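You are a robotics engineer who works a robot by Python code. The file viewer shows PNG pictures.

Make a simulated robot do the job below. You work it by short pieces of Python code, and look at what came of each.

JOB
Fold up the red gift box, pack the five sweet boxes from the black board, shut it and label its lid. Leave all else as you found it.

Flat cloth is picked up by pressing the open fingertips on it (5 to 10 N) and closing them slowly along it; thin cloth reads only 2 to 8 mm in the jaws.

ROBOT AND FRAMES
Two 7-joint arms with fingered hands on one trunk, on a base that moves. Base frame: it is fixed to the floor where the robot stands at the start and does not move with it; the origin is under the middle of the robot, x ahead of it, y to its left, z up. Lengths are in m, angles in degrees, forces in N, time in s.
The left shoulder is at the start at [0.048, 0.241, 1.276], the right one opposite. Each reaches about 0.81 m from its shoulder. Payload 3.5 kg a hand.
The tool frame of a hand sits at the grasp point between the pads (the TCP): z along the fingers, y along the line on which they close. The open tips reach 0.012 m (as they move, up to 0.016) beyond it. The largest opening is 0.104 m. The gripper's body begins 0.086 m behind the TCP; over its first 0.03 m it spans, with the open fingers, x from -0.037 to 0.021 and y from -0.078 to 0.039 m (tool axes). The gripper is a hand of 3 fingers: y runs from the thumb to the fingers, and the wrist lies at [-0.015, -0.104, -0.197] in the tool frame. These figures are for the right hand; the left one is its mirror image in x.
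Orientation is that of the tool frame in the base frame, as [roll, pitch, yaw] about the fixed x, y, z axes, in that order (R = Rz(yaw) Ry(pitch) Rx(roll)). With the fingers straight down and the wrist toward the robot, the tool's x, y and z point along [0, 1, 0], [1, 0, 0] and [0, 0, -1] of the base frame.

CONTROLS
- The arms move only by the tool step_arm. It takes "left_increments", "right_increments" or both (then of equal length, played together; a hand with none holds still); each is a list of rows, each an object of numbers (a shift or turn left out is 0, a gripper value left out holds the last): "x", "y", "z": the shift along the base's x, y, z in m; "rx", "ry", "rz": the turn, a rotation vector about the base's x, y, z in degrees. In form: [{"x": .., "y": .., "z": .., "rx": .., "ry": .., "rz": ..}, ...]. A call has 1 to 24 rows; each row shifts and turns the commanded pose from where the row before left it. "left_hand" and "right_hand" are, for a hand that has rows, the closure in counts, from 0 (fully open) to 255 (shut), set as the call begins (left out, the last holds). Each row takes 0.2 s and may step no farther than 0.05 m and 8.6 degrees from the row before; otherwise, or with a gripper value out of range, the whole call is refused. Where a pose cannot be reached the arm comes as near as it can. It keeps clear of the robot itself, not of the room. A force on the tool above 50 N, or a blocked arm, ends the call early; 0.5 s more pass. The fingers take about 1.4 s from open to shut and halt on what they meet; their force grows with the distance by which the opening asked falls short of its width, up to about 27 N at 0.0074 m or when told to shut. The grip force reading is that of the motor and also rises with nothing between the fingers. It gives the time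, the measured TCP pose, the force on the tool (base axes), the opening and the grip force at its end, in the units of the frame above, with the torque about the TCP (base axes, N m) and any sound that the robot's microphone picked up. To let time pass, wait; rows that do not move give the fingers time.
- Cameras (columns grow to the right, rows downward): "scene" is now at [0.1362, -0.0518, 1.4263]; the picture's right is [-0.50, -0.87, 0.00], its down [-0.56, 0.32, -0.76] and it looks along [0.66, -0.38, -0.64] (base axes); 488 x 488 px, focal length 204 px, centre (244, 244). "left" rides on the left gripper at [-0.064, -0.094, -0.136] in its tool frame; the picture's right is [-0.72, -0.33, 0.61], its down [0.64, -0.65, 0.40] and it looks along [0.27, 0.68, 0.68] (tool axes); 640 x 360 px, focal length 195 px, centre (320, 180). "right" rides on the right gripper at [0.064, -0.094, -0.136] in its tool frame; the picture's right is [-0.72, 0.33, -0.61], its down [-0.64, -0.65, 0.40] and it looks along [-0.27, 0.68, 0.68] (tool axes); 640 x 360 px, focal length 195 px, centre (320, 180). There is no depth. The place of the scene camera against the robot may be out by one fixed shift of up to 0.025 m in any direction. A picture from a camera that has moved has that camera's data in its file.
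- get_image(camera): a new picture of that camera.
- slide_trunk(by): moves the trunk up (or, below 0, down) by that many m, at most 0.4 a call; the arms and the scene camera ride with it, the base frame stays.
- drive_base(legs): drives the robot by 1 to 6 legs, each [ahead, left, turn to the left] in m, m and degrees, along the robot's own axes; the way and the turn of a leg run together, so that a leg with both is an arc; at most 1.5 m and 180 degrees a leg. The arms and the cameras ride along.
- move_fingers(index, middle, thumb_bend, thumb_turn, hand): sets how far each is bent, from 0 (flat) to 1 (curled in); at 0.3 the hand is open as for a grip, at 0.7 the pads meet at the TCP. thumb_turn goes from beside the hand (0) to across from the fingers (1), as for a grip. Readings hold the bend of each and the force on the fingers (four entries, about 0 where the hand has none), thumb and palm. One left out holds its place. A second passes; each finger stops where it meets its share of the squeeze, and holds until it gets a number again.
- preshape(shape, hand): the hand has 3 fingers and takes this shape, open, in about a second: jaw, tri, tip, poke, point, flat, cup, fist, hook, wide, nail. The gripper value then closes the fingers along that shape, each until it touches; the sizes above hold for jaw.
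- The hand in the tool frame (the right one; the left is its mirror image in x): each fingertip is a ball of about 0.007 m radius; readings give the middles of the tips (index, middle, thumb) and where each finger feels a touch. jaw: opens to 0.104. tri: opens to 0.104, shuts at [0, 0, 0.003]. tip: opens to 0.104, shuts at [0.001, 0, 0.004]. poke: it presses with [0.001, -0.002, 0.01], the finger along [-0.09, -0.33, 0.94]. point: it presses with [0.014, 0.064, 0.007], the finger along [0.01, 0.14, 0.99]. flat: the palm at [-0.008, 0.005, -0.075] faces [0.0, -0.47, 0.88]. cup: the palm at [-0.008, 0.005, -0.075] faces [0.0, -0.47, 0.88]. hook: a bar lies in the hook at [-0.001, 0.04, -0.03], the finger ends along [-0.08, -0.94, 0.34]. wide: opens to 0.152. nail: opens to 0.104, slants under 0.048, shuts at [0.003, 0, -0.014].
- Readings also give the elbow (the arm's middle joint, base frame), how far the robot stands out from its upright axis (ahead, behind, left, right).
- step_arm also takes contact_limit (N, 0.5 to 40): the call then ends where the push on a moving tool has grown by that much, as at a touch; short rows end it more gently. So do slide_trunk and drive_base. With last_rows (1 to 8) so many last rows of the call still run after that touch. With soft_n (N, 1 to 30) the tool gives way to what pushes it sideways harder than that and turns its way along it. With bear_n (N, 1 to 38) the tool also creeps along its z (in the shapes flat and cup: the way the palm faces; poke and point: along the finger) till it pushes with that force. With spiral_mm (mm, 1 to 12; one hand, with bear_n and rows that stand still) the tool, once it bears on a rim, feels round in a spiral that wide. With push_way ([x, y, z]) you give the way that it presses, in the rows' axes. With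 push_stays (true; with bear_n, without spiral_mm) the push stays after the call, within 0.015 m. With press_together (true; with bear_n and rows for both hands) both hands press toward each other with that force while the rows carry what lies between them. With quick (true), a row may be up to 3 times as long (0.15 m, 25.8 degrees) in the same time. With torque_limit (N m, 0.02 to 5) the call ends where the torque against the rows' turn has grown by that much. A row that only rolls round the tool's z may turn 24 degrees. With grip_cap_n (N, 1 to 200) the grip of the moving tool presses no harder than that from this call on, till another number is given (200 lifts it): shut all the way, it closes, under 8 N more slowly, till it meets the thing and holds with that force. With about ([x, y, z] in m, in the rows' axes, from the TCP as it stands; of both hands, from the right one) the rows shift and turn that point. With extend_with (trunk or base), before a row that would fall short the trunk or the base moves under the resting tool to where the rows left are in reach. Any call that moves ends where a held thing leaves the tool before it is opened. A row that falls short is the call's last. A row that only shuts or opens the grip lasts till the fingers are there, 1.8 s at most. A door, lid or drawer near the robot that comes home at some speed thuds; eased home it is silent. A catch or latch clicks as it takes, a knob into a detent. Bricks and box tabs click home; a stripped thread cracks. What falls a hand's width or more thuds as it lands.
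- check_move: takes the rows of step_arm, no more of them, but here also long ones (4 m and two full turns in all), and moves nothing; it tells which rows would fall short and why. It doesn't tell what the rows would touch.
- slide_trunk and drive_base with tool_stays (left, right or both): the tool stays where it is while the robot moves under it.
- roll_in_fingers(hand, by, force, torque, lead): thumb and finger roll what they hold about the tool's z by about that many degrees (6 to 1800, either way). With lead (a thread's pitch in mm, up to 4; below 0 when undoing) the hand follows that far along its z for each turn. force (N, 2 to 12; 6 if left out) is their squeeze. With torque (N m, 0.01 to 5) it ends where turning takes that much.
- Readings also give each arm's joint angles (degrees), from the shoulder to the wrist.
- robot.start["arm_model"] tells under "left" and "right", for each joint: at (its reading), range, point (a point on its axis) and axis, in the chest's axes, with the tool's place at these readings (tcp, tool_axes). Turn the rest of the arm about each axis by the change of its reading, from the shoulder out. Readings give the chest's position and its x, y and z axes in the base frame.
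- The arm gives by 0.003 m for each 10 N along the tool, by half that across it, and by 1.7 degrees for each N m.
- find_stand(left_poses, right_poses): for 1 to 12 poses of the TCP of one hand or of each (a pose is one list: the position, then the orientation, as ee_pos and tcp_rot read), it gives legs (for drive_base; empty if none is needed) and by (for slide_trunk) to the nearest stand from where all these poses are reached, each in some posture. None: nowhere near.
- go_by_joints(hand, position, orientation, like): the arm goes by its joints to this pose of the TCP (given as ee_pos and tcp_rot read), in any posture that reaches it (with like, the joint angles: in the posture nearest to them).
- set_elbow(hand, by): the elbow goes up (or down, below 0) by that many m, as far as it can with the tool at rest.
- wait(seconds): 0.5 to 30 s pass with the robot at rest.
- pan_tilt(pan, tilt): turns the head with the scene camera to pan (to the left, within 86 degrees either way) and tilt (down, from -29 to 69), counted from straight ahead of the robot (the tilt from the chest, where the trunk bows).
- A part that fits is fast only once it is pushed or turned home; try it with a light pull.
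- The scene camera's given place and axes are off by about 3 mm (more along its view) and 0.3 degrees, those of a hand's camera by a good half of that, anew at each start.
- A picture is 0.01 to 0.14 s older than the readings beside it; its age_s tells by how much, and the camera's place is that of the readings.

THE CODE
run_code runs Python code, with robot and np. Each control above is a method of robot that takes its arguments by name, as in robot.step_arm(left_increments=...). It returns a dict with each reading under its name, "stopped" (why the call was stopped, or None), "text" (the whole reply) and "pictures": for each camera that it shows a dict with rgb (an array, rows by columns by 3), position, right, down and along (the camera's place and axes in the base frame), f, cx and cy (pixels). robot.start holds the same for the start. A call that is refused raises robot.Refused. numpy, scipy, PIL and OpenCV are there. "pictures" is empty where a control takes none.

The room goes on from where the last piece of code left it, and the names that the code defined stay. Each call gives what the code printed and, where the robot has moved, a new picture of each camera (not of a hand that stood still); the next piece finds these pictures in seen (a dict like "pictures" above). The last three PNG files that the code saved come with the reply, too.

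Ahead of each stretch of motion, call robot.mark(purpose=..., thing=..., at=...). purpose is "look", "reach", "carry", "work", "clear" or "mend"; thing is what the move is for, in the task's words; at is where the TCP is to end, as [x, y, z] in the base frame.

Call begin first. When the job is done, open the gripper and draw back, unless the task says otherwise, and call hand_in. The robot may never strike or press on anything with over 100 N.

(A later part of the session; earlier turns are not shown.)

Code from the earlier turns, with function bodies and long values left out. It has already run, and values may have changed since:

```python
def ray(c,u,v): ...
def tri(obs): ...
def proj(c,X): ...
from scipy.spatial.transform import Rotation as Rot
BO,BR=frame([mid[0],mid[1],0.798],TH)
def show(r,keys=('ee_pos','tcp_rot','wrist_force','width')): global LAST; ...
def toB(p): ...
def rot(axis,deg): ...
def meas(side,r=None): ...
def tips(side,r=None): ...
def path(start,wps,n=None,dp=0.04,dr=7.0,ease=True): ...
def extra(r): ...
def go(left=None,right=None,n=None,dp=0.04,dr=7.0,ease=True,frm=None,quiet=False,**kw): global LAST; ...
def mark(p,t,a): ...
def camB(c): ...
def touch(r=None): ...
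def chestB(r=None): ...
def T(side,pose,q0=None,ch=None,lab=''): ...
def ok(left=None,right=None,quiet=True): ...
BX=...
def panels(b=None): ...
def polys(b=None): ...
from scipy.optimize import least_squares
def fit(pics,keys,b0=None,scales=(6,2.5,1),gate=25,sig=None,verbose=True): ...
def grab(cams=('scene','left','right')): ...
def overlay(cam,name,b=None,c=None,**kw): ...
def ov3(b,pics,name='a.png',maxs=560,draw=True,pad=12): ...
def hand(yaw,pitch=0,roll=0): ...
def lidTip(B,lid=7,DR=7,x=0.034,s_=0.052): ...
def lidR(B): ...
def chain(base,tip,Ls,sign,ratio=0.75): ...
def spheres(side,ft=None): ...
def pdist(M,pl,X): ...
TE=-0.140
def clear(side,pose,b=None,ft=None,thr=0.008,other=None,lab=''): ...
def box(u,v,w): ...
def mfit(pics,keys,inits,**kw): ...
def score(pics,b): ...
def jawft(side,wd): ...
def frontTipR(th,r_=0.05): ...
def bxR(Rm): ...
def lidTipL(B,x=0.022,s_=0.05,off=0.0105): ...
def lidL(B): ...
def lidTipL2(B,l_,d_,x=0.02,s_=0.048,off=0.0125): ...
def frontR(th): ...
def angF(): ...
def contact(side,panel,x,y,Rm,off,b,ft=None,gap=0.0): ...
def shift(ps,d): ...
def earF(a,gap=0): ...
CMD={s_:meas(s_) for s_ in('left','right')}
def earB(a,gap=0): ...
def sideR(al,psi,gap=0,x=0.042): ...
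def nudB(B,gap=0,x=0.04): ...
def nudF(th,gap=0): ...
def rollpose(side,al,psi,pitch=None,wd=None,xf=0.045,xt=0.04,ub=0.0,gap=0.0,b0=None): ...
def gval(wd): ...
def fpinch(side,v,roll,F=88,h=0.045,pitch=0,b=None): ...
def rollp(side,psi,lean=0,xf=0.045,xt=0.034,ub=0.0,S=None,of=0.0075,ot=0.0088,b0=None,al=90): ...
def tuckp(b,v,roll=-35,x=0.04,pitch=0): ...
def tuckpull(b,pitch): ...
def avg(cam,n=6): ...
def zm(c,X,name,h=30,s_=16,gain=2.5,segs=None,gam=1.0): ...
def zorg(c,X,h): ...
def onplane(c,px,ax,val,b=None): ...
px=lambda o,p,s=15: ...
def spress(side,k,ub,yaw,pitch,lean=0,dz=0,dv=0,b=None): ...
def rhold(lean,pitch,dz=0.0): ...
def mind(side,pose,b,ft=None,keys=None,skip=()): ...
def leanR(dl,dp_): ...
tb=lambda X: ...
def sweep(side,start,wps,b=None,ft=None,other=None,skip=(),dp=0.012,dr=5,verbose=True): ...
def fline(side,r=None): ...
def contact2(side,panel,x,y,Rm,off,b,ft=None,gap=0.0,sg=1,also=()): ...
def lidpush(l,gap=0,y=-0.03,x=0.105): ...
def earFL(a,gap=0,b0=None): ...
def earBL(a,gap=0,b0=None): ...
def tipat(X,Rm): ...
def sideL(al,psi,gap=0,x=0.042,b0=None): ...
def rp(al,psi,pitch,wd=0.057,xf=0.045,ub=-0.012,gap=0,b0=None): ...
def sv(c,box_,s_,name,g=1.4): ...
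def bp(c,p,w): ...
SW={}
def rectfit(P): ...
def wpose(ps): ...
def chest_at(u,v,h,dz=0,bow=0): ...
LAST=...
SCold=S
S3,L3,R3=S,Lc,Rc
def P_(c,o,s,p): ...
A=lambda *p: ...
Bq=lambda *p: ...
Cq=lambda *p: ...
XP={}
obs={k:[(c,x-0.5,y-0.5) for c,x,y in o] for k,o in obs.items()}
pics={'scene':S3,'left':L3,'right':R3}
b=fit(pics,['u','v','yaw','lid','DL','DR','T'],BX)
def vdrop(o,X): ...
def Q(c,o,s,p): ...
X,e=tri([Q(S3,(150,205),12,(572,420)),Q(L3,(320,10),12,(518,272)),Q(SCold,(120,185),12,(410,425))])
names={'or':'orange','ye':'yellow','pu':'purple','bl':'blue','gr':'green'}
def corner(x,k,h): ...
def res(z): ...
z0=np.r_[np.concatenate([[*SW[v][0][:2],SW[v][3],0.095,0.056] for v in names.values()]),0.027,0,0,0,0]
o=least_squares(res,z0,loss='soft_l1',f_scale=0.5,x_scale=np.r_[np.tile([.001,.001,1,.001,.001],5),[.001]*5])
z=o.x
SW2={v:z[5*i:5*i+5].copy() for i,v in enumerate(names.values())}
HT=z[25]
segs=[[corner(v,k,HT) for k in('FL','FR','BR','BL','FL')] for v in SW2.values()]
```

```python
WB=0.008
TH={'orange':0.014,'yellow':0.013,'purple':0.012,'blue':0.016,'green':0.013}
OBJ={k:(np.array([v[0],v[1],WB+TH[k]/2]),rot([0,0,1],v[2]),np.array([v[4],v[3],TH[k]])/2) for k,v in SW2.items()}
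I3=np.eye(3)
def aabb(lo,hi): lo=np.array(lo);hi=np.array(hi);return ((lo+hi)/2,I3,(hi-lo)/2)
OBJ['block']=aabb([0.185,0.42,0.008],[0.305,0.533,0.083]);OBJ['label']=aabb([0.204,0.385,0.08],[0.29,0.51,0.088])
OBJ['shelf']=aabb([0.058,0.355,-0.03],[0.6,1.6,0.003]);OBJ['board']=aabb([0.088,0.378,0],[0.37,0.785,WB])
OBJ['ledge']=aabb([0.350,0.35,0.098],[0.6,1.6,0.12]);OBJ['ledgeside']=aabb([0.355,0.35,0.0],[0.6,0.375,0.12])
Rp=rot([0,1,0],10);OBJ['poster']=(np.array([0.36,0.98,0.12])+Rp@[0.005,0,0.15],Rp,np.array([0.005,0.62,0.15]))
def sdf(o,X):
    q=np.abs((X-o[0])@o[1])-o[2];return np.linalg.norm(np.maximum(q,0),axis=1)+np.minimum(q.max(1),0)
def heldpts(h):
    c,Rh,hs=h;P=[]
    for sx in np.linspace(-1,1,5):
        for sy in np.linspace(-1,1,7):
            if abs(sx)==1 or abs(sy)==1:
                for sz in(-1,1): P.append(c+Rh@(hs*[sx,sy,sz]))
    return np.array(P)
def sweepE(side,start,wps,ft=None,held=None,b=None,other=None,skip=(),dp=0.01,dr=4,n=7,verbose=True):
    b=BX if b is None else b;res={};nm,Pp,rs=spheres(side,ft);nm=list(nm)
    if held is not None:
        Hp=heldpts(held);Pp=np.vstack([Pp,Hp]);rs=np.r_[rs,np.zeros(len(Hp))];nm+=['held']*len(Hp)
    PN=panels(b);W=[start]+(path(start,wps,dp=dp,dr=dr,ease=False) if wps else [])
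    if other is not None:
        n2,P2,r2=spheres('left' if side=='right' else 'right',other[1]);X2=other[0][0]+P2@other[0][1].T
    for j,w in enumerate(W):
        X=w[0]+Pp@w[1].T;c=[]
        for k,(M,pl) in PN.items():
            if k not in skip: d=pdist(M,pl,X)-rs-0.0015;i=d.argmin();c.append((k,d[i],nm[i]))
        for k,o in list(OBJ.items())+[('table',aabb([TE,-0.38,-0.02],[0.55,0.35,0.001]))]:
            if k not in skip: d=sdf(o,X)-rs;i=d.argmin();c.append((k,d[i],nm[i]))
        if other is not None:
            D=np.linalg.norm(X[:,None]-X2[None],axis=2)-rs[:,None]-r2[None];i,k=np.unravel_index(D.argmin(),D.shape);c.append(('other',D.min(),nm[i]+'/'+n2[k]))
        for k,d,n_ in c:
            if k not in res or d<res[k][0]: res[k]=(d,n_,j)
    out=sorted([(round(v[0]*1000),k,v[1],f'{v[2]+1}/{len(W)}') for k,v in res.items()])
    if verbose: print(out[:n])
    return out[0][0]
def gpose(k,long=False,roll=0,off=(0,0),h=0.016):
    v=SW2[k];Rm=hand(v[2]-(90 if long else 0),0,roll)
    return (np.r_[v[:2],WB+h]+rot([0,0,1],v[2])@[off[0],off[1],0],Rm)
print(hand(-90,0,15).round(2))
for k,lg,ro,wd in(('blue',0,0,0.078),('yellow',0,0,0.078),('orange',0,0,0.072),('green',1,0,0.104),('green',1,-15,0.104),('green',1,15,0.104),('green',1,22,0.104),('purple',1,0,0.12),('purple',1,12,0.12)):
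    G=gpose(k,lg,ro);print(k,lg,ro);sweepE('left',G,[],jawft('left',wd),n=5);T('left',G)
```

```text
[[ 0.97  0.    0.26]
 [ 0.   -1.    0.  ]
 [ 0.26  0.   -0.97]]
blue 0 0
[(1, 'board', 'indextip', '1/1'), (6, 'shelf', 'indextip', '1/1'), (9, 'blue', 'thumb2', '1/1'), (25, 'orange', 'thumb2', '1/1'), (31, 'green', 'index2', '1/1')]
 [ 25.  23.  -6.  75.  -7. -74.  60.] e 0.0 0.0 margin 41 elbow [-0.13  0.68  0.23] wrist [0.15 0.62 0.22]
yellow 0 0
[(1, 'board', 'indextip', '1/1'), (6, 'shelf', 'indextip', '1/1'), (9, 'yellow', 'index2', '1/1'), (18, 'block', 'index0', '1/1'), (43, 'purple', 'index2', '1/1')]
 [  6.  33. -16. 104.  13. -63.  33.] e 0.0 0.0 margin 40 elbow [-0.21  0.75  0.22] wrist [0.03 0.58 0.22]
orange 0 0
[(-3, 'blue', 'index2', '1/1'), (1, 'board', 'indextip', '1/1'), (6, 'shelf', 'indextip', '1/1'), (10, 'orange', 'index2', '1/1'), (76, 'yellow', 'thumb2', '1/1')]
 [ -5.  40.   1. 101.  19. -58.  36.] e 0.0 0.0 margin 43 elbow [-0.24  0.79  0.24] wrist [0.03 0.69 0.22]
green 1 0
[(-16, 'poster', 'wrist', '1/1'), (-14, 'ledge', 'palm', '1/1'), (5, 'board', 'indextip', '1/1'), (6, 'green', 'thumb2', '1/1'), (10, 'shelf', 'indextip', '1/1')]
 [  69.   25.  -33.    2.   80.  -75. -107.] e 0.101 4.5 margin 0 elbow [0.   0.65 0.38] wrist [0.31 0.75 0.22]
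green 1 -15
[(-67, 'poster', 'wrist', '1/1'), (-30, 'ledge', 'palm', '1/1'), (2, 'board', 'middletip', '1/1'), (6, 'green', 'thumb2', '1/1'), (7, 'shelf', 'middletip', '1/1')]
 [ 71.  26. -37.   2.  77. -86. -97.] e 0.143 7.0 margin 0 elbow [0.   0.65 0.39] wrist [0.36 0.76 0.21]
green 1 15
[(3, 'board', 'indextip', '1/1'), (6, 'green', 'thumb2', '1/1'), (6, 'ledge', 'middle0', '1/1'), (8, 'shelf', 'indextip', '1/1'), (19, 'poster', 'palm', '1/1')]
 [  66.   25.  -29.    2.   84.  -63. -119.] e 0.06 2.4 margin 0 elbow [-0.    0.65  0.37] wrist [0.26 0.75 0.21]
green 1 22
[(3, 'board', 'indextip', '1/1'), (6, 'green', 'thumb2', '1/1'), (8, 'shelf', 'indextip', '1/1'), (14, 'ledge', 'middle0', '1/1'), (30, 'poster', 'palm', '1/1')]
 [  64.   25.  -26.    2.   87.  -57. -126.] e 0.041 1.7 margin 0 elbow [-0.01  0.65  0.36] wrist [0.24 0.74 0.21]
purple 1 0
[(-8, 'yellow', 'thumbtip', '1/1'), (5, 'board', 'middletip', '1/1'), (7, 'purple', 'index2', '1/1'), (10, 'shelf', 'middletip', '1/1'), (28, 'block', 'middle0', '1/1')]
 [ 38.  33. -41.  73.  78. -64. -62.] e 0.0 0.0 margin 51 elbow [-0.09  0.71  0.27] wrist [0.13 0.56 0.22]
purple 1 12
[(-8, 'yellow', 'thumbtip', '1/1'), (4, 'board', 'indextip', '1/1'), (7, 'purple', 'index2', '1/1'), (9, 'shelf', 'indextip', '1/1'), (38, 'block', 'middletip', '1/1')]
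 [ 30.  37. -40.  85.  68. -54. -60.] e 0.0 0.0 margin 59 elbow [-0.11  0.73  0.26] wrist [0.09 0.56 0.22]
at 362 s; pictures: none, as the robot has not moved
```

```python
G=gpose('green',1,20,(-0.006,0))
print(robot.find_stand(left_poses=[wpose(G),wpose(shift(G,[0,0,0.04]))])['text'][:400])
def ppose(u,v,w,pitch=0,roll=0,yaw=-90): return (box(u,v,w),bxR(hand(yaw,pitch,roll)))
def heldof(k,G): 
    c,Ro,hs=OBJ[k];return ((c-G[0])@G[1],G[1].T@Ro,hs)
for dz in(-0.08,-0.11):
    ch=chestB();ch=(ch[0]+[0,0,dz],ch[1]);print('dz',dz)
    for lab,ps in(('green',G),('green up',shift(G,[-0.03,0,0.04])),('blue',gpose('blue')),('yellow',gpose('yellow')),('purple',gpose('purple',1,10)),('A1',ppose(0.008,-0.042,0.01,0,8)),('A1 up',ppose(-0.01,-0.042,0.11,0,8)),('B1',ppose(0.008,0.042,0.01,0,8)),('B1up',ppose(-0.01,0.042,0.11,0,8)),('gr',ppose(0.03,0,0.03,0,20)),('pu up',ppose(-0.028,0,0.11,0,10)),('mid',(np.array([-0.02,0.42,0.11]),hand(-60,0,8)))):
        T('left',ps,None,ch,lab)
for ro in(0,8):
  for v,pi in((-0.042,0),(-0.042,-8),(-0.045,8),(0.042,0),(0.042,-8),(0.045,8)):
    print(ro,v,pi,end=' ');sweepE('left',ppose(0.008,v,0.012,pi,ro),[],jawft('left',0.066),n=4,skip=('base','table'))
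```

```text
legs: [[0.0, 0.075, 0.0]]
by: -0.2
dz -0.08
green [  68.   30.  -27.   11.   81.  -64. -113.] e 0.001 0.2 margin 9 elbow [-0.    0.68  0.3 ] wrist [0.24 0.74 0.21]
green up [ 52.  44. -29.  53.  84. -66. -87.] e 0.0 0.0 margin 49 elbow [-0.05  0.75  0.26] wrist [0.21 0.74 0.25]
blue [ 28.  33. -12.  87.   3. -88.  63.] e 0.0 0.0 margin 27 elbow [-0.12  0.72  0.17] wrist [0.15 0.62 0.22]
yellow [ 13.  45. -21. 116.  22. -74.  42.] e 0.0 0.0 margin 28 elbow [-0.17  0.78  0.18] wrist [0.03 0.58 0.22]
purple [ 37.  43. -40.  95.  72. -63. -49.] e 0.0 0.0 margin 49 elbow [-0.1   0.75  0.21] wrist [0.1  0.56 0.22]
A1 [ 44.   2. -67.  89.  36. -65.  -9.] e 0.0 0.0 margin 25 elbow [-0.09  0.53  0.17] wrist [-0.06  0.26  0.21]
A1 up [ 58.   3. -70. 101.  44. -75.   5.] e 0.0 0.0 margin 26 elbow [-0.04  0.53  0.23] wrist [-0.08  0.26  0.31]
B1 [ 37.  15. -61. 106.  37. -69. -13.] e 0.0 0.0 margin 38 elbow [-0.1   0.61  0.15] wrist [-0.06  0.34  0.21]
B1up [ 53.  17. -66. 118.  46. -78.   4.] e 0.0 0.0 margin 26 elbow [-0.04  0.61  0.21] wrist [-0.07  0.35  0.31]
gr [ 39.   8. -64. 103.  23. -69. -12.] e 0.0 0.0 margin 31 elbow [-0.1   0.57  0.16] wrist [-0.08  0.3   0.22]
pu up [ 54.   9. -70. 114.  40. -80.   7.] e 0.0 0.0 margin 30 elbow [-0.05  0.56  0.21] wrist [-0.1   0.3   0.31]
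mid [ 34.  46. -48. 143.  35. -84.  23.] e 0.0 0.0 margin 1 elbow [-0.11  0.77  0.21] wrist [-0.1   0.5   0.31]
dz -0.11
green [  63.   35.  -29.   29.   81.  -67. -101.] e 0.0 0.0 margin 27 elbow [-0.02  0.7   0.26] wrist [0.24 0.74 0.21]
green up [ 54.  46. -30.  56.  84. -69. -84.] e 0.0 0.0 margin 46 elbow [-0.05  0.76  0.24] wrist [0.21 0.74 0.25]
blue [ 31.  38. -17.  91.   8. -92.  65.] e 0.0 0.0 margin 23 elbow [-0.11  0.74  0.16] wrist [0.15 0.62 0.22]
yellow [ 17.  49. -23. 119.  26. -77.  46.] e 0.0 0.0 margin 25 elbow [-0.16  0.8   0.17] wrist [0.03 0.58 0.22]
purple [ 40.  45. -40.  99.  73. -65. -46.] e 0.0 0.0 margin 45 elbow [-0.09  0.76  0.19] wrist [0.1  0.56 0.22]
A1 [ 48.   2. -68.  93.  38. -68.  -6.] e 0.0 0.0 margin 25 elbow [-0.07  0.53  0.16] wrist [-0.06  0.26  0.21]
A1 up [ 64.   3. -71. 103.  48. -76.   8.] e 0.0 0.0 margin 26 elbow [-0.03  0.52  0.22] wrist [-0.08  0.26  0.31]
B1 [ 41.  16. -62. 109.  39. -72.  -9.] e 0.0 0.0 margin 35 elbow [-0.08  0.61  0.14] wrist [-0.06  0.34  0.21]
B1up [ 60.  17. -67. 120.  50. -79.   8.] e 0.0 0.0 margin 24 elbow [-0.02  0.6   0.21] wrist [-0.07  0.35  0.31]
gr [ 44.   8. -65. 106.  26. -73.  -9.] e 0.0 0.0 margin 31 elbow [-0.08  0.57  0.14] wrist [-0.08  0.3   0.22]
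pu up [ 61.   9. -71. 115.  45. -80.  12.] e 0.0 0.0 margin 29 elbow [-0.03  0.56  0.21] wrist [-0.1   0.3   0.31]
mid [ 44.  48. -52. 144.  41. -85.  29.] e 0.008 1.4 margin 0 elbow [-0.08  0.77  0.21] wrist [-0.1   0.5   0.31]
0 -0.042 0 [(5, 'T', 'wrist', '1/1'), (5, 'lid', 'wrist', '1/1'), (8, 'IR', 'middle1', '1/1'), (12, 'SR', 'middle0', '1/1')]
0 -0.042 -8 [(3, 'IR', 'middle1', '1/1'), (5, 'SR', 'middle0', '1/1'), (7, 'T', 'wrist', '1/1'), (8, 'lid', 'wrist', '1/1')]
0 -0.045 8 [(3, 'lid', 'wrist', '1/1'), (5, 'T', 'wrist', '1/1'), (6, 'DL', 'wrist', '1/1'), (10, 'IR', 'middle2', '1/1')]
0 0.042 0 [(-8, 'DL', 'wrist', '1/1'), (14, 'lid', 'wrist', '1/1'), (16, 'IL', 'thumb0', '1/1'), (16, 'SL', 'thumb0', '1/1')]
0 0.042 -8 [(4, 'DL', 'wrist', '1/1'), (8, 'lid', 'wrist', '1/1'), (9, 'T', 'wrist', '1/1'), (18, 'IL', 'thumbtip', '1/1')]
0 0.045 8 [(-16, 'DL', 'wrist', '1/1'), (3, 'IL', 'thumb0', '1/1'), (4, 'SL', 'thumb0', '1/1'), (11, 'OL', 'thumb0', '1/1')]
8 -0.042 0 [(8, 'IR', 'middle1', '1/1'), (12, 'SR', 'middle0', '1/1'), (13, 'BR', 'middle1', '1/1'), (16, 'OR', 'middle1', '1/1')]
8 -0.042 -8 [(3, 'IR', 'middle1', '1/1'), (5, 'SR', 'middle0', '1/1'), (9, 'BR', 'middle1', '1/1'), (12, 'OR', 'middle1', '1/1')]
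8 -0.045 8 [(10, 'IR', 'middle2', '1/1'), (14, 'SR', 'middle1', '1/1'), (16, 'BR', 'middle2', '1/1'), (19, 'OR', 'middle2', '1/1')]
8 0.042 0 [(15, 'DL', 'wrist', '1/1'), (15, 'IL', 'thumb0', '1/1'), (16, 'SL', 'thumb0', '1/1'), (22, 'BL', 'thumb1', '1/1')]
8 0.042 -8 [(18, 'IL', 'thumbtip', '1/1'), (23, 'BL', 'thumbtip', '1/1'), (24, 'SL', 'thumb1', '1/1'), (26, 'FL', 'thumbtip', '1/1')]
8 0.045 8 [(3, 'IL', 'thumb0', '1/1'), (4, 'SL', 'thumb0', '1/1'), (10, 'DL', 'wrist', '1/1'), (12, 'OL', 'thumb0', '1/1')]
at 362 s; pictures: scene
```

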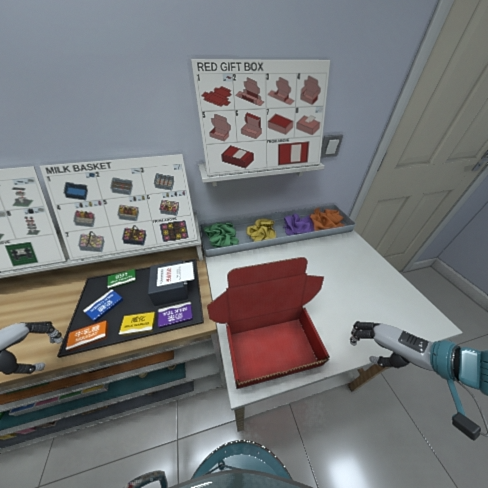

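```python
G=gpose('blue',0,8,h=0.0125)
W=[(np.array([0.15,0.712,0.095]),hand(15,4,0)),shift(G,[0,0,0.04])]
c1=sweepE('left',meas('left'),W,jawft('left',0.08))
if c1>8 and ok(W):
    mark('reach','blue sweet box',G[0]);r=go(W,left_hand=gval(0.08))
    L4=avg('left',8);S4=avg('scene',6)
    segs=[[corner(v,k,HT) for k in('FL','FR','BR','BL','FL')] for v in SW2.values()]
    zm(L4,[0.25,0.66,0.02],'a.png',h=130,s_=4,gain=2.4,segs=segs)
    tp=tips('left');zm(S4,[0.22,0.68,0.04],'b.png',h=50,s_=10,gain=1.3,segs=[[p+0.007*np.array([np.cos(a)*0.4,np.sin(a),np.cos(a)*0.9]) for a in np.linspace(0,6.3,12)] for p in tp])
```

```text
[(27, 'blue', 'indextip', '20/20'), (33, 'orange', 'thumbtip', '18/20'), (37, 'board', 'indextip', '20/20'), (42, 'shelf', 'indextip', '20/20'), (44, 'green', 'indextip', '20/20'), (53, 'yellow', 'thumbtip', '20/20'), (68, 'ledge', 'index0', '20/20')]
  >> left joints allow a turn about the tool's z of: [110.0, -50.0]
  >> stops so far: 1, the hardest at 79 N
left err mm [ 0.8  0.9 -1.8] deg 0.2
t 364.7 stopped: None
L B [0.2294 0.6913 0.0587] z [-0.09  0.1  -0.99] y [ 0.73  0.68 -0.  ] F [0.6 0.1 0.2] w 0.0805 ff [0.0, 0.0, 0.0, 0.0, 0.0, 0.0] q [ 31.  24. -10.  75.  -9. -85.  56.]
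R B [-0.1256  0.0071  0.1003] z [ 0.23  0.11 -0.97] y [0.87 0.43 0.26] F [-0.2  0.5  0.2] w 0.0364 ff [0.0, 0.1, 0.1, 0.1, 0.0, 0.0] q [-12.  86. -30. 122.  18.  -4.  41.]
at 365 s; pictures: scene, left, a.png, b.png
```

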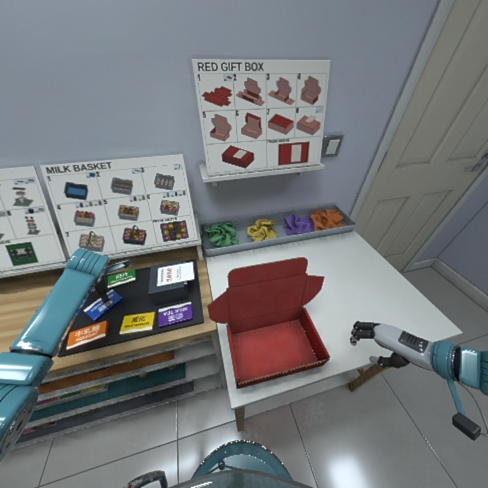

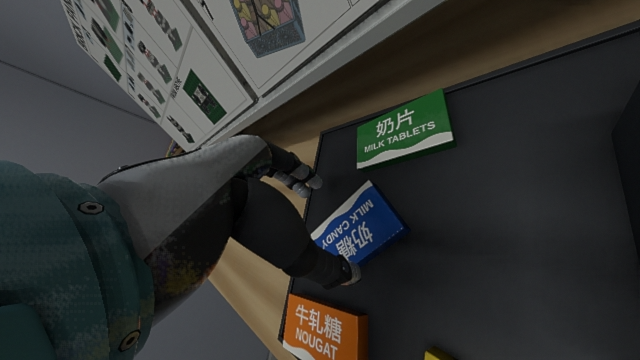

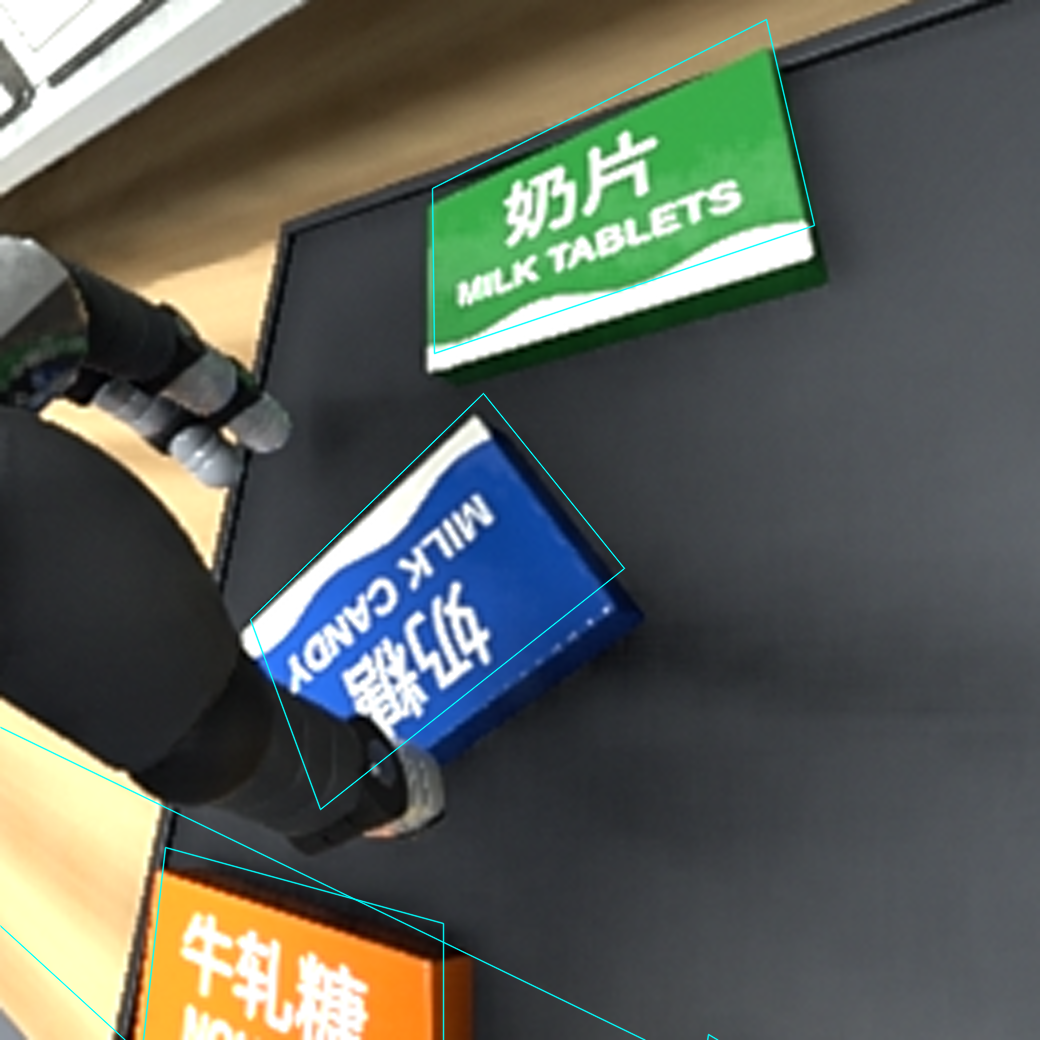

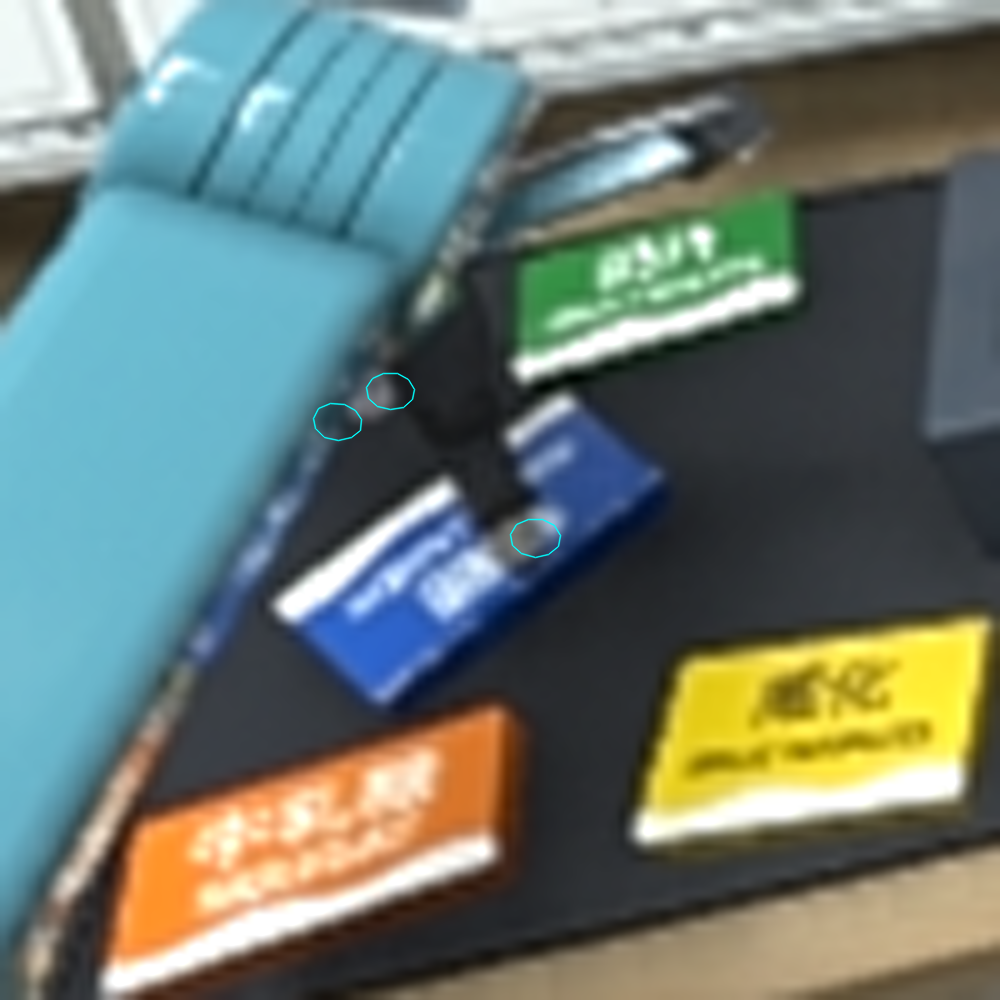

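```python
def zo(c,X,h):
    u,v=proj(camB(c),np.array(X)).astype(int);H_,W_=c['rgb'].shape[:2];return (int(np.clip(u-h,0,W_-2*h)),int(np.clip(v-h,0,H_-2*h)))
o4=zo(L4,[0.25,0.66,0.02],130);D=lambda *p:Q(L4,o4,4,p)
new={'gr_FR':D(813,257),'gr_BR':D(770,48),'gr_FL':D(428,373),'gr_BL':D(428,205),'bl_BR':D(477,414),'bl_FR':D(620,600),'bl_BL':D(240,638),'or_BL':D(157,868),'or_BR':D(431,960)}
for k,o in new.items():
    l3=[x for x in obs[k] if x[0] is L3]
    if l3: X,e=tri(l3+[o]);print(k,toB(X).round(4),(np.array(e)*1000).round(1))
    obs[k].append(o)
def res(z):
    out=[]
    for i,n in enumerate(names):
        x=z[5*i:5*i+5]
        for k in('FL','FR','BL','BR'):
            for c,px,py in obs[n+'_'+k]:
                if c is SCold: continue
                cb=camB(c)
                if c is S3: cb=dict(cb,position=cb['position']+z[26:29])
                x2=x.copy()
                if c is S3: x2[3:]+=z[29]
                out+=list((proj(cb,corner(x2,k,z[25]+z[30+i]))-[px,py])*(1.0 if c is not S3 else 1.0))
    return np.r_[out,z[26:29]/0.003,z[30:35]/0.002]
o=least_squares(res,np.r_[z[:30],np.zeros(5)],loss='soft_l1',f_scale=0.5,x_scale=np.r_[np.tile([.001,.001,1,.001,.001],5),[.001]*10]);z=o.x
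print(z[25:],np.abs(res(z)).mean())
SW2={v:z[5*i:5*i+5].copy() for i,v in enumerate(names.values())};HTs={v:z[25]+z[30+i] for i,v in enumerate(names.values())}
for k,v in SW2.items(): print(k,v.round(4),round(HTs[k],4))
for k,bot in(('gr_FR',D(829,283)),('bl_FR',D(644,618)),('or_BR',D(473,957))):
    n=names[k[:2]];print(k,vdrop((bot[0],bot[1]+.5,bot[2]+.5),corner(SW2[n],k[3:],HTs[n])).round(4))
segs=[[corner(v,k,HTs[n]) for k in('FL','FR','BR','BL','FL')] for n,v in SW2.items() if n in('blue','green','orange')]
zm(L4,[0.25,0.66,0.02],'a.png',h=130,s_=4,gain=2.4,segs=segs)
```

```text
gr_FR [0.3057 0.6036 0.0238] [1.2 1.2]
gr_BR [0.3613 0.6136 0.0232] [2.4 2.4]
gr_FL [0.2879 0.6881 0.0301] [1.2 1.2]
bl_BR [0.2766 0.6735 0.0265] [0.9 0.9]
bl_FR [0.2353 0.6356 0.025 ] [1.5 1.5]
or_BL [0.1428 0.7623 0.0247] [0.4 0.4]
or_BR [0.1577 0.6676 0.0258] [1.2 1.2]
[ 0.0242  0.0011 -0.0043 -0.0031  0.0023  0.0006 -0.0003 -0.0015  0.0006  0.0001] 0.3837214957709716
orange [0.1258 0.7111 8.6024 0.0962 0.0485] 0.0248
yellow [ 0.1302  0.5741 -5.7244  0.0916  0.057 ] 0.0239
purple [0.1331 0.463  1.7351 0.1012 0.0587] 0.0228
blue [ 0.2226  0.6899 42.864   0.0971  0.0578] 0.0249
green [0.3243 0.6517 9.2419 0.0902 0.0547] 0.0243
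gr_FR [0.3046 0.6026 0.0119]
bl_FR [0.2328 0.635  0.0109]
or_BR [0.1559 0.6665 0.0098]
at 365 s; pictures: a.png
```

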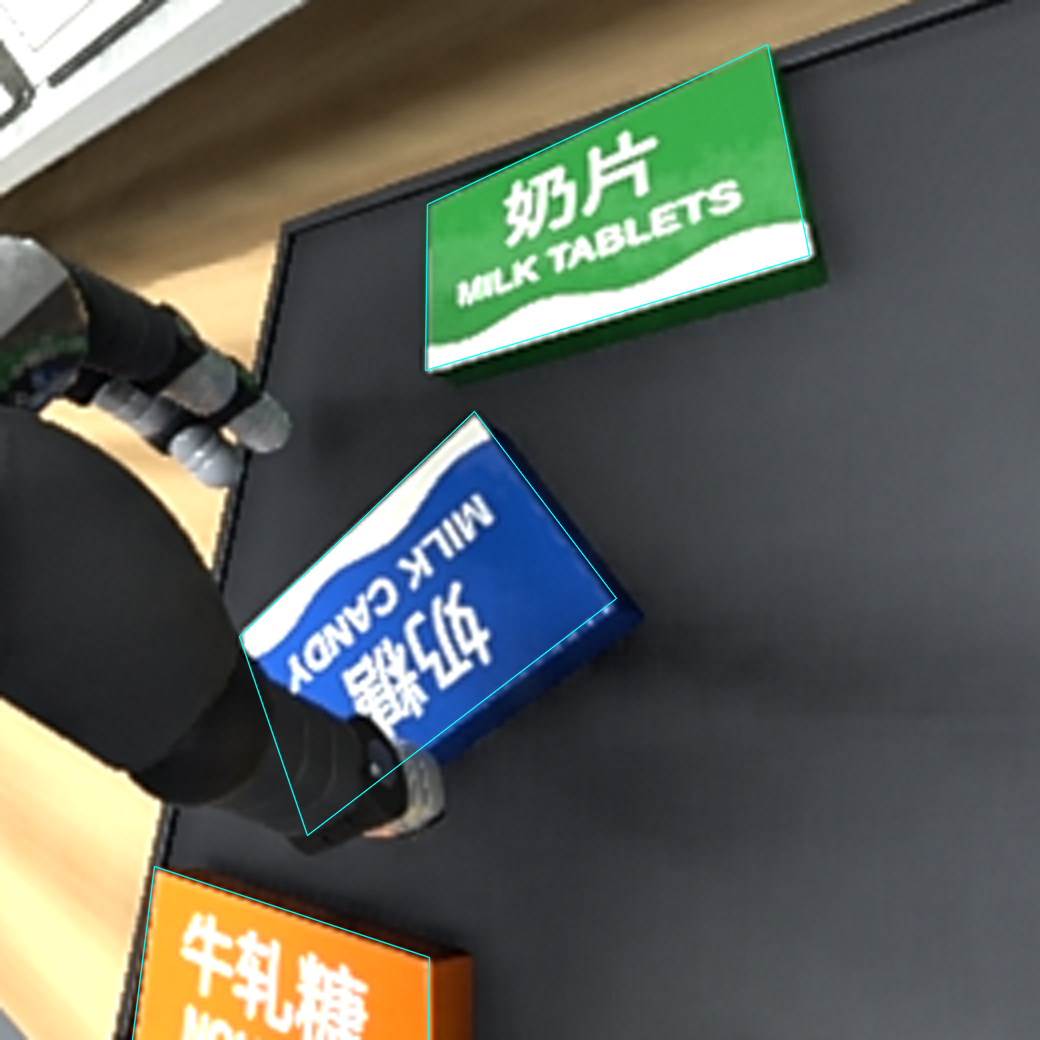

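```python
WB=0.0105
SW2['blue'][:2]=[0.2214,0.6888];SW2['blue'][4]=0.061
TH={'orange':0.0145,'yellow':0.013,'purple':0.012,'blue':0.0145,'green':0.013}
def setobj():
    for k,v in SW2.items():
        if k not in PACKED: OBJ[k]=(np.array([v[0],v[1],WB+TH[k]/2]),rot([0,0,1],v[2]),np.array([v[4],v[3],TH[k]])/2)
    OBJ['board']=aabb([0.088,0.378,0],[0.37,0.785,WB])
PACKED=[];setobj()
print(LAST['left_fingertips'])
G=gpose('blue',0,8,h=0.0165)
sweepE('left',meas('left'),[shift(G,[0,0,0.02]),G])
r=go([shift(G,[0,0,0.02]),shift(G,[0,0,0.005])],quiet=True)
print(meas('left')[0],tips('left').round(4))
r=go([shift(G,[0,0,-0.005])],dp=0.003,ease=False,contact_limit=2.0)
print(tips('left').round(4));touch()
```

```text
[[-0.006, 0.0473, 0.004], [0.0105, 0.0471, 0.0037], [0.0001, -0.0478, 0.0029]]
[(5, 'board', 'indextip', '5/5'), (9, 'blue', 'middletip', '5/5'), (12, 'shelf', 'indextip', '5/5'), (23, 'orange', 'thumbtip', '5/5'), (30, 'green', 'index2', '5/5'), (35, 'yellow', 'thumb2', '5/5'), (56, 'block', 'cam', '5/5')]
  >> left joints allow a turn about the tool's z of: [110.0, -50.0]
  >> stops so far: 1, the hardest at 79 N
[0.2248 0.6899 0.0326] [[0.2633 0.718  0.0278]
 [0.2521 0.7298 0.0304]
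 [0.1893 0.6578 0.0297]]
  >> left joints allow a turn about the tool's z of: [110.0, -50.0]
  >> stops so far: 1, the hardest at 79 N
  >> stopped in row 4 (left hand): the force on the tool changed by as much as was asked; the commanded pose now lies on the row's line, as far along as the tool got
left err mm [ 0.1  0.9 -0.3] deg 0.2
t 366.9 stopped: stopped in row 4 (left hand): the force on the tool changed by as much as was asked; the commanded pose now lies on the row's line, as far along as the tool got
L B [0.2215 0.6897 0.0217] z [-0.09  0.1  -0.99] y [0.74 0.68 0.  ] F [-0.5 -0.   1.3] w 0.0806 ff [0.6, 0.1, 0.0, 0.0, 0.0, 0.1] q [ 28.  23. -11.  71. -11. -79.  59.]
R B [-0.1255  0.0069  0.1002] z [ 0.23  0.11 -0.97] y [0.87 0.43 0.26] F [0.1 0.4 0.4] w 0.0364 ff [0.0, 0.1, 0.1, 0.1, 0.0, 0.0] q [-12.  86. -30. 122.  18.  -4.  41.]
[[0.2609 0.718  0.017 ]
 [0.2488 0.7296 0.0195]
 [0.186  0.6577 0.0188]]
['left_touch: [[-0.0094, 0.0512, 0.011], -, -]']
at 367 s; pictures: scene, left
```

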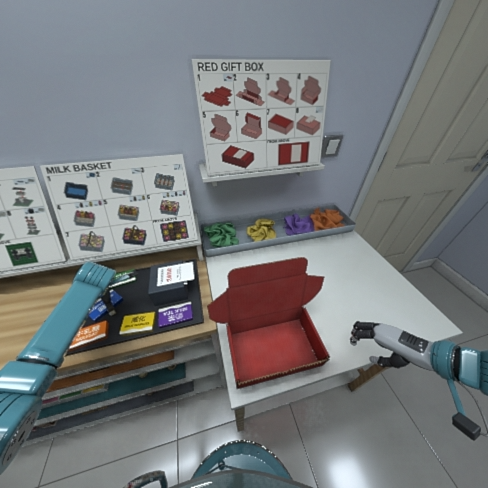

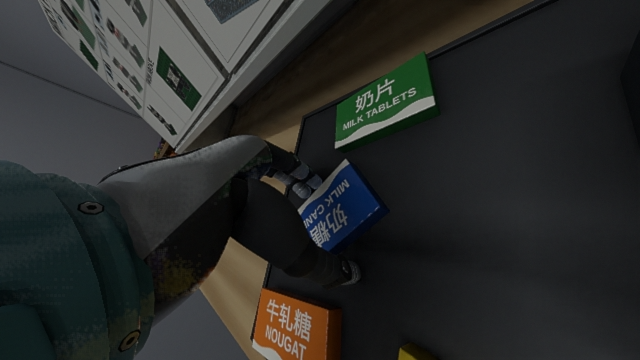

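```python
WB=0.0095;setobj()
def jawft(side,wd):
    h=wd/2+0.007
    return (np.array([[0.006,h,0.004],[-0.011,h,0.004],[0,-h-0.001,0.003]])*[1 if side=='right' else -1,1,1]).tolist()
def grip(side,cap,dz=0.0,g=255):
    r=robot.step_arm(**{side+'_increments':[{'z':dz}],side+'_hand':g},grip_cap_n=cap);global LAST;LAST=r;extra(r)
    CMD[side]=shift(CMD[side],[0,0,dz]);return r
r=grip('left',10,0.0005);show(r);touch();print(LAST['left_fingertips'],LAST['left_finger_force'])
```

```text
>> left joints allow a turn about the tool's z of: [110.0, -50.0]
  >> stops so far: 1, the hardest at 79 N
t 368.9 stopped: None
L B [0.2212 0.6892 0.0237] z [-0.09  0.1  -0.99] y [0.73 0.68 0.  ] F [1.3 2.  2.5] w 0.0523 ff [8.1, 3.5, 0.0, 0.0, 8.9, 0.1] q [ 28.  23. -11.  71. -11. -79.  59.]
R B [-0.1255  0.007   0.1002] z [ 0.23  0.11 -0.97] y [0.87 0.43 0.26] F [ 0.4  0.5 -1. ] w 0.0364 ff [0.0, 0.0, 0.1, 0.0, 0.0, 0.0] q [-12.  86. -30. 122.  18.  -4.  41.]
['left_touch: [[-0.0072, 0.0295, 0.0072], [0.0111, 0.0283, 0.0043], [-0.0006, -0.0304, 0.0032]]']
[[-0.0059, 0.0337, 0.0042], [0.0112, 0.0329, 0.004], [-0.0008, -0.0353, 0.0031]] 10.5
at 369 s; pictures: scene, left
```

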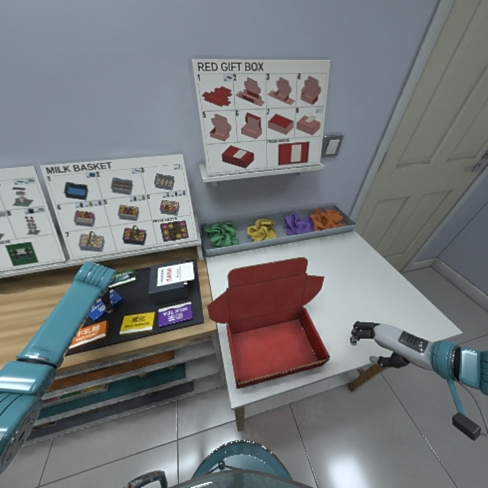

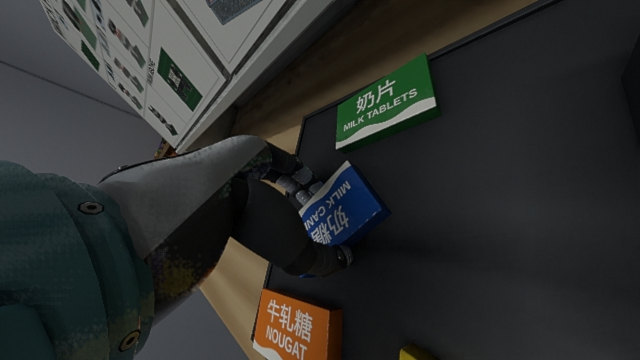

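```python
G=meas('left');HB=heldof('blue',G);PACKED.append('blue');del OBJ['blue']
P=ppose(0.008,-0.042,0.0145,0,8)
W=[shift(G,[0,0,0.035]),(np.array([0.15,0.64,0.095]),hand(15,0,8)),(np.array([0.04,0.52,0.11]),hand(-35,0,8)),(np.array([-0.03,0.38,0.115]),hand(-72,0,8)),(np.array([-0.045,0.24,0.112]),P[1]),shift(P,[-0.004,0.004,0.085]),shift(P,[0,0,0.05])]
ft=LAST['left_fingertips']
c1=sweepE('left',W[0],W[1:],ft,HB,other=(meas('right'),None));c2=sweepE('left',W[-1],[P],ft,HB,other=(meas('right'),None),skip=('base','table'))
print(P[0])
if c1>8 and ok(W):
    mark('carry','blue sweet box',P[0]);r=go(W);touch()
    L5=avg('left',4);pics={'left':L5,'scene':avg('scene',4),'right':avg('right',3)}
    m=meas('left');c_,R_,hs=HB;segs=[[m[0]+m[1]@(c_+R_@(hs*[a,b_,1])) for a,b_ in((1,1),(1,-1),(-1,-1),(-1,1),(1,1))]]+[np.vstack([pl,pl[:1]]) for k,pl in polys(BX).items() if k in('base','IR','B')]
    zm(L5,m[0],'a.png',h=150,s_=3,gain=2.2,segs=segs)
```

```text
[(3, 'DL', 'held', '44/69'), (14, 'B', 'held', '69/69'), (15, 'IR', 'middle2', '69/69'), (15, 'lid', 'held', '69/69'), (16, 'SR', 'middle2', '69/69'), (23, 'OR', 'middle2', '69/69'), (25, 'BR', 'middle2', '69/69')]
[(5, 'IR', 'middle1', '6/6'), (7, 'SR', 'middle1', '5/6'), (11, 'BR', 'middle1', '6/6'), (12, 'B', 'held', '6/6'), (14, 'OR', 'middle1', '6/6'), (15, 'lid', 'held', '1/6'), (16, 'FR', 'index1', '6/6')]
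[-0.0334  0.1563  0.0182]
at 369 s; pictures: none, as the robot has not moved
```

```python
P=ppose(0.008,-0.041,0.0165,4,8)
def carryW(G,P,up=0.035,via=None):
    W=[shift(G,[0,0,up])]+(via or [])+[(np.array([0.01,0.52,0.11]),hand(-50,0,8)),(np.array([-0.055,0.39,0.112]),hand(-82,0,8)),(np.array([-0.055,0.28,0.112]),P[1]),(np.r_[P[0][:2]+[-0.008,0.004],0.103],P[1]),(np.r_[P[0][:2],0.068],P[1])]
    return W
W=carryW(G,P,via=[(np.array([0.14,0.64,0.095]),hand(8,0,8))])
c1=sweepE('left',W[0],W[1:],ft,HB,other=(meas('right'),None));c2=sweepE('left',W[-1],[P],jawft('left',0.064),HB,other=(meas('right'),None),skip=('base','table'))
def lookheld(H,name='a.png',h=150):
    L5=avg('left',4);m=meas('left');c_,R_,hs=H
    segs=[[m[0]+m[1]@(c_+R_@(hs*[a,b_,1])) for a,b_ in((1,1),(1,-1),(-1,-1),(-1,1),(1,1))]]+[np.vstack([pl,pl[:1]]) for k,pl in polys(BX).items() if k in('base','IR','B')]
    zm(L5,m[0],name,h=h,s_=3,gain=2.2,segs=segs);return L5
if c1>8 and ok(W):
    mark('carry','blue sweet box',P[0]);r=go(W);touch();L5=lookheld(HB)
```

```text
[(14, 'B', 'held', '71/71'), (15, 'lid', 'held', '71/71'), (18, 'IR', 'middle2', '71/71'), (19, 'SR', 'middle2', '71/71'), (22, 'SL', 'held', '55/71'), (23, 'IL', 'held', '55/71'), (23, 'OL', 'held', '54/71')]
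[(6, 'IR', 'middle1', '6/6'), (7, 'SR', 'middle1', '5/6'), (12, 'B', 'held', '6/6'), (13, 'BR', 'middle1', '6/6'), (14, 'OR', 'middle1', '6/6'), (15, 'lid', 'held', '1/6'), (17, 'FR', 'index1', '6/6')]
  >> left joints allow a turn about the tool's z of: [250.0, -100.0]
  >> stops so far: 1, the hardest at 79 N
  >> left joints allow a turn about the tool's z of: [80.0, -30.0]
  >> stops so far: 1, the hardest at 79 N
left err mm [-1.2 -0.5  0.8] deg 0.3
t 375.2 stopped: None
L B [-0.0346  0.1569  0.0688] z [ 0.14 -0.07 -0.99] y [-0.02 -1.    0.07] F [-0.6  0.4 -0.1] w 0.052 ff [5.8, 3.3, 0.0, 0.0, 9.1, 0.1] q [ 33.  -0. -58.  88.  30. -62. -20.]
R B [-0.1254  0.0071  0.1003] z [ 0.23  0.11 -0.97] y [0.87 0.43 0.26] F [-0.  -0.4  0.5] w 0.0364 ff [0.0, 0.0, 0.1, 0.1, 0.0, 0.0] q [-12.  86. -30. 122.  18.  -4.  41.]
['left_touch: [[-0.0058, 0.0278, 0.004], [0.0117, 0.028, 0.0042], [-0.0004, -0.0296, 0.0027]]']
at 375 s; pictures: scene, left, a.png
```

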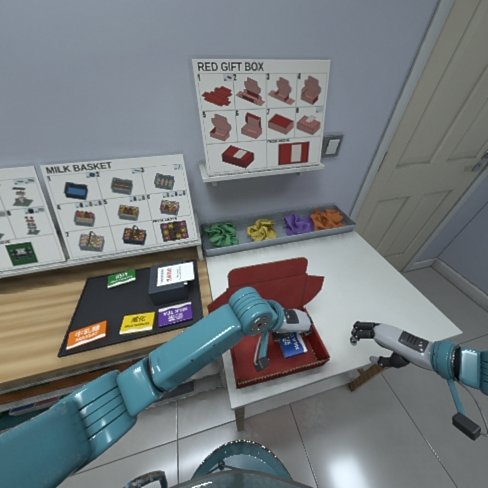

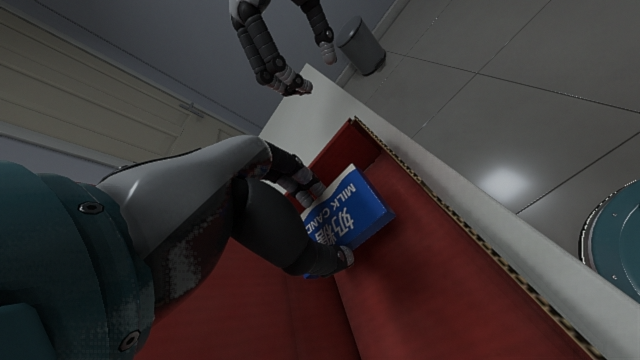

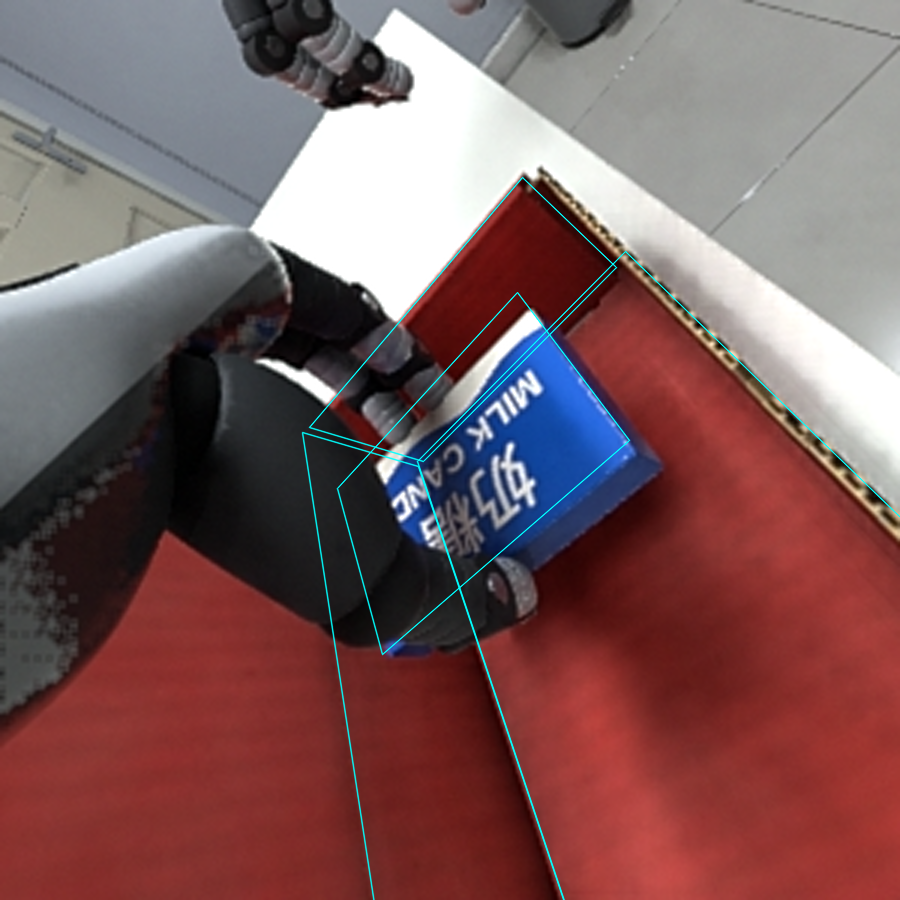

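```python
m=meas('left');o5=zo(L5,m[0],150);cb=camB(L5)
def fitheld(H,c,o,s_,pts):
    cb=camB(c);m=meas('left')
    def res(x):
        Rh=Rot.from_rotvec(x[3:]).as_matrix()@H[1]
        return np.r_[np.concatenate([proj(cb,m[0]+m[1]@(H[0]+x[:3]+Rh@(H[2]*sg)))-Q(c,o,s_,p)[1:] for sg,p in pts]),x[:3]/0.004,x[3:]/0.3]
    x=least_squares(res,np.zeros(6),x_scale=[.001]*3+[.02]*3).x;print((x[:3]*1000).round(1),np.degrees(x[3:]).round(1),res(x)[:-6].round(1))
    return (H[0]+x[:3],Rot.from_rotvec(x[3:]).as_matrix()@H[1],H[2])
HB2=fitheld((HB[0],HB[1],np.array([0.0295,0.0485,0.00725])),L5,o5,3,[((1,-1,1),(532,308)),((-1,-1,1),(634,452)),((-1,1,1),(385,650)),((-1,-1,-1),(663,466))])
X=P[0]+heldpts(HB2)@P[1].T;print(X.min(0),X.max(0))
c2=sweepE('left',m,[P],None,HB2,skip=('base','table'))
dz=0.0042-X[:,2].min();print('dz',dz)
if c2>3:
    r=go([shift(P,[0,0,dz+0.006])],dp=0.025,quiet=True)
    r=go([shift(P,[0,0,-0.004])],dp=0.003,ease=False,contact_limit=2.0);touch();lookheld(HB2)
```

```text
[ 0.7 -0.1  4.6] [0.9 1.2 1.6] [ 0.3 -0.6  0.1  0.1 -0.1  0.4 -0.4 -0. ]
[-0.0824  0.1249 -0.0009] [0.0174 0.1886 0.0185]
[(9, 'IR', 'middle1', '6/6'), (10, 'B', 'held', '6/6'), (10, 'SR', 'middle1', '5/6'), (15, 'BR', 'middle1', '6/6'), (15, 'lid', 'held', '1/6'), (18, 'OR', 'middle1', '6/6'), (22, 'FR', 'index1', '6/6')]
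dz 0.005111423699874788
  >> left joints allow a turn about the tool's z of: [70.0, -20.0]
  >> stops so far: 1, the hardest at 79 N
  >> left joints allow a turn about the tool's z of: [70.0, -20.0]
  >> stops so far: 1, the hardest at 79 N
  >> stopped in row 5 (left hand): the force on the tool changed by as much as was asked; the commanded pose now lies on the row's line, as far along as the tool got
left err mm [-0.6  0.2  8.4] deg 0.4
t 377.5 stopped: stopped in row 5 (left hand): the force on the tool changed by as much as was asked; the commanded pose now lies on the row's line, as far along as the tool got
L B [-0.0339  0.1575  0.0246] z [ 0.14 -0.07 -0.99] y [-0.01 -1.    0.07] F [-0.2  0.4  0.9] w 0.052 ff [5.9, 3.5, 0.0, 0.0, 9.4, 0.1] q [ 32.  -1. -59.  80.  30. -54. -24.]
R B [-0.1255  0.0071  0.1003] z [ 0.23  0.11 -0.97] y [0.87 0.43 0.26] F [ 0.1 -0.   0.4] w 0.0364 ff [0.0, 0.1, 0.0, 0.0, 0.1, 0.1] q [-12.  86. -30. 122.  18.  -4.  41.]
['left_touch: [[-0.0056, 0.0281, 0.0042], [0.011, 0.0289, 0.0034], [-0.0006, -0.0297, 0.0029]]']
at 378 s; pictures: scene, left, a.png
```

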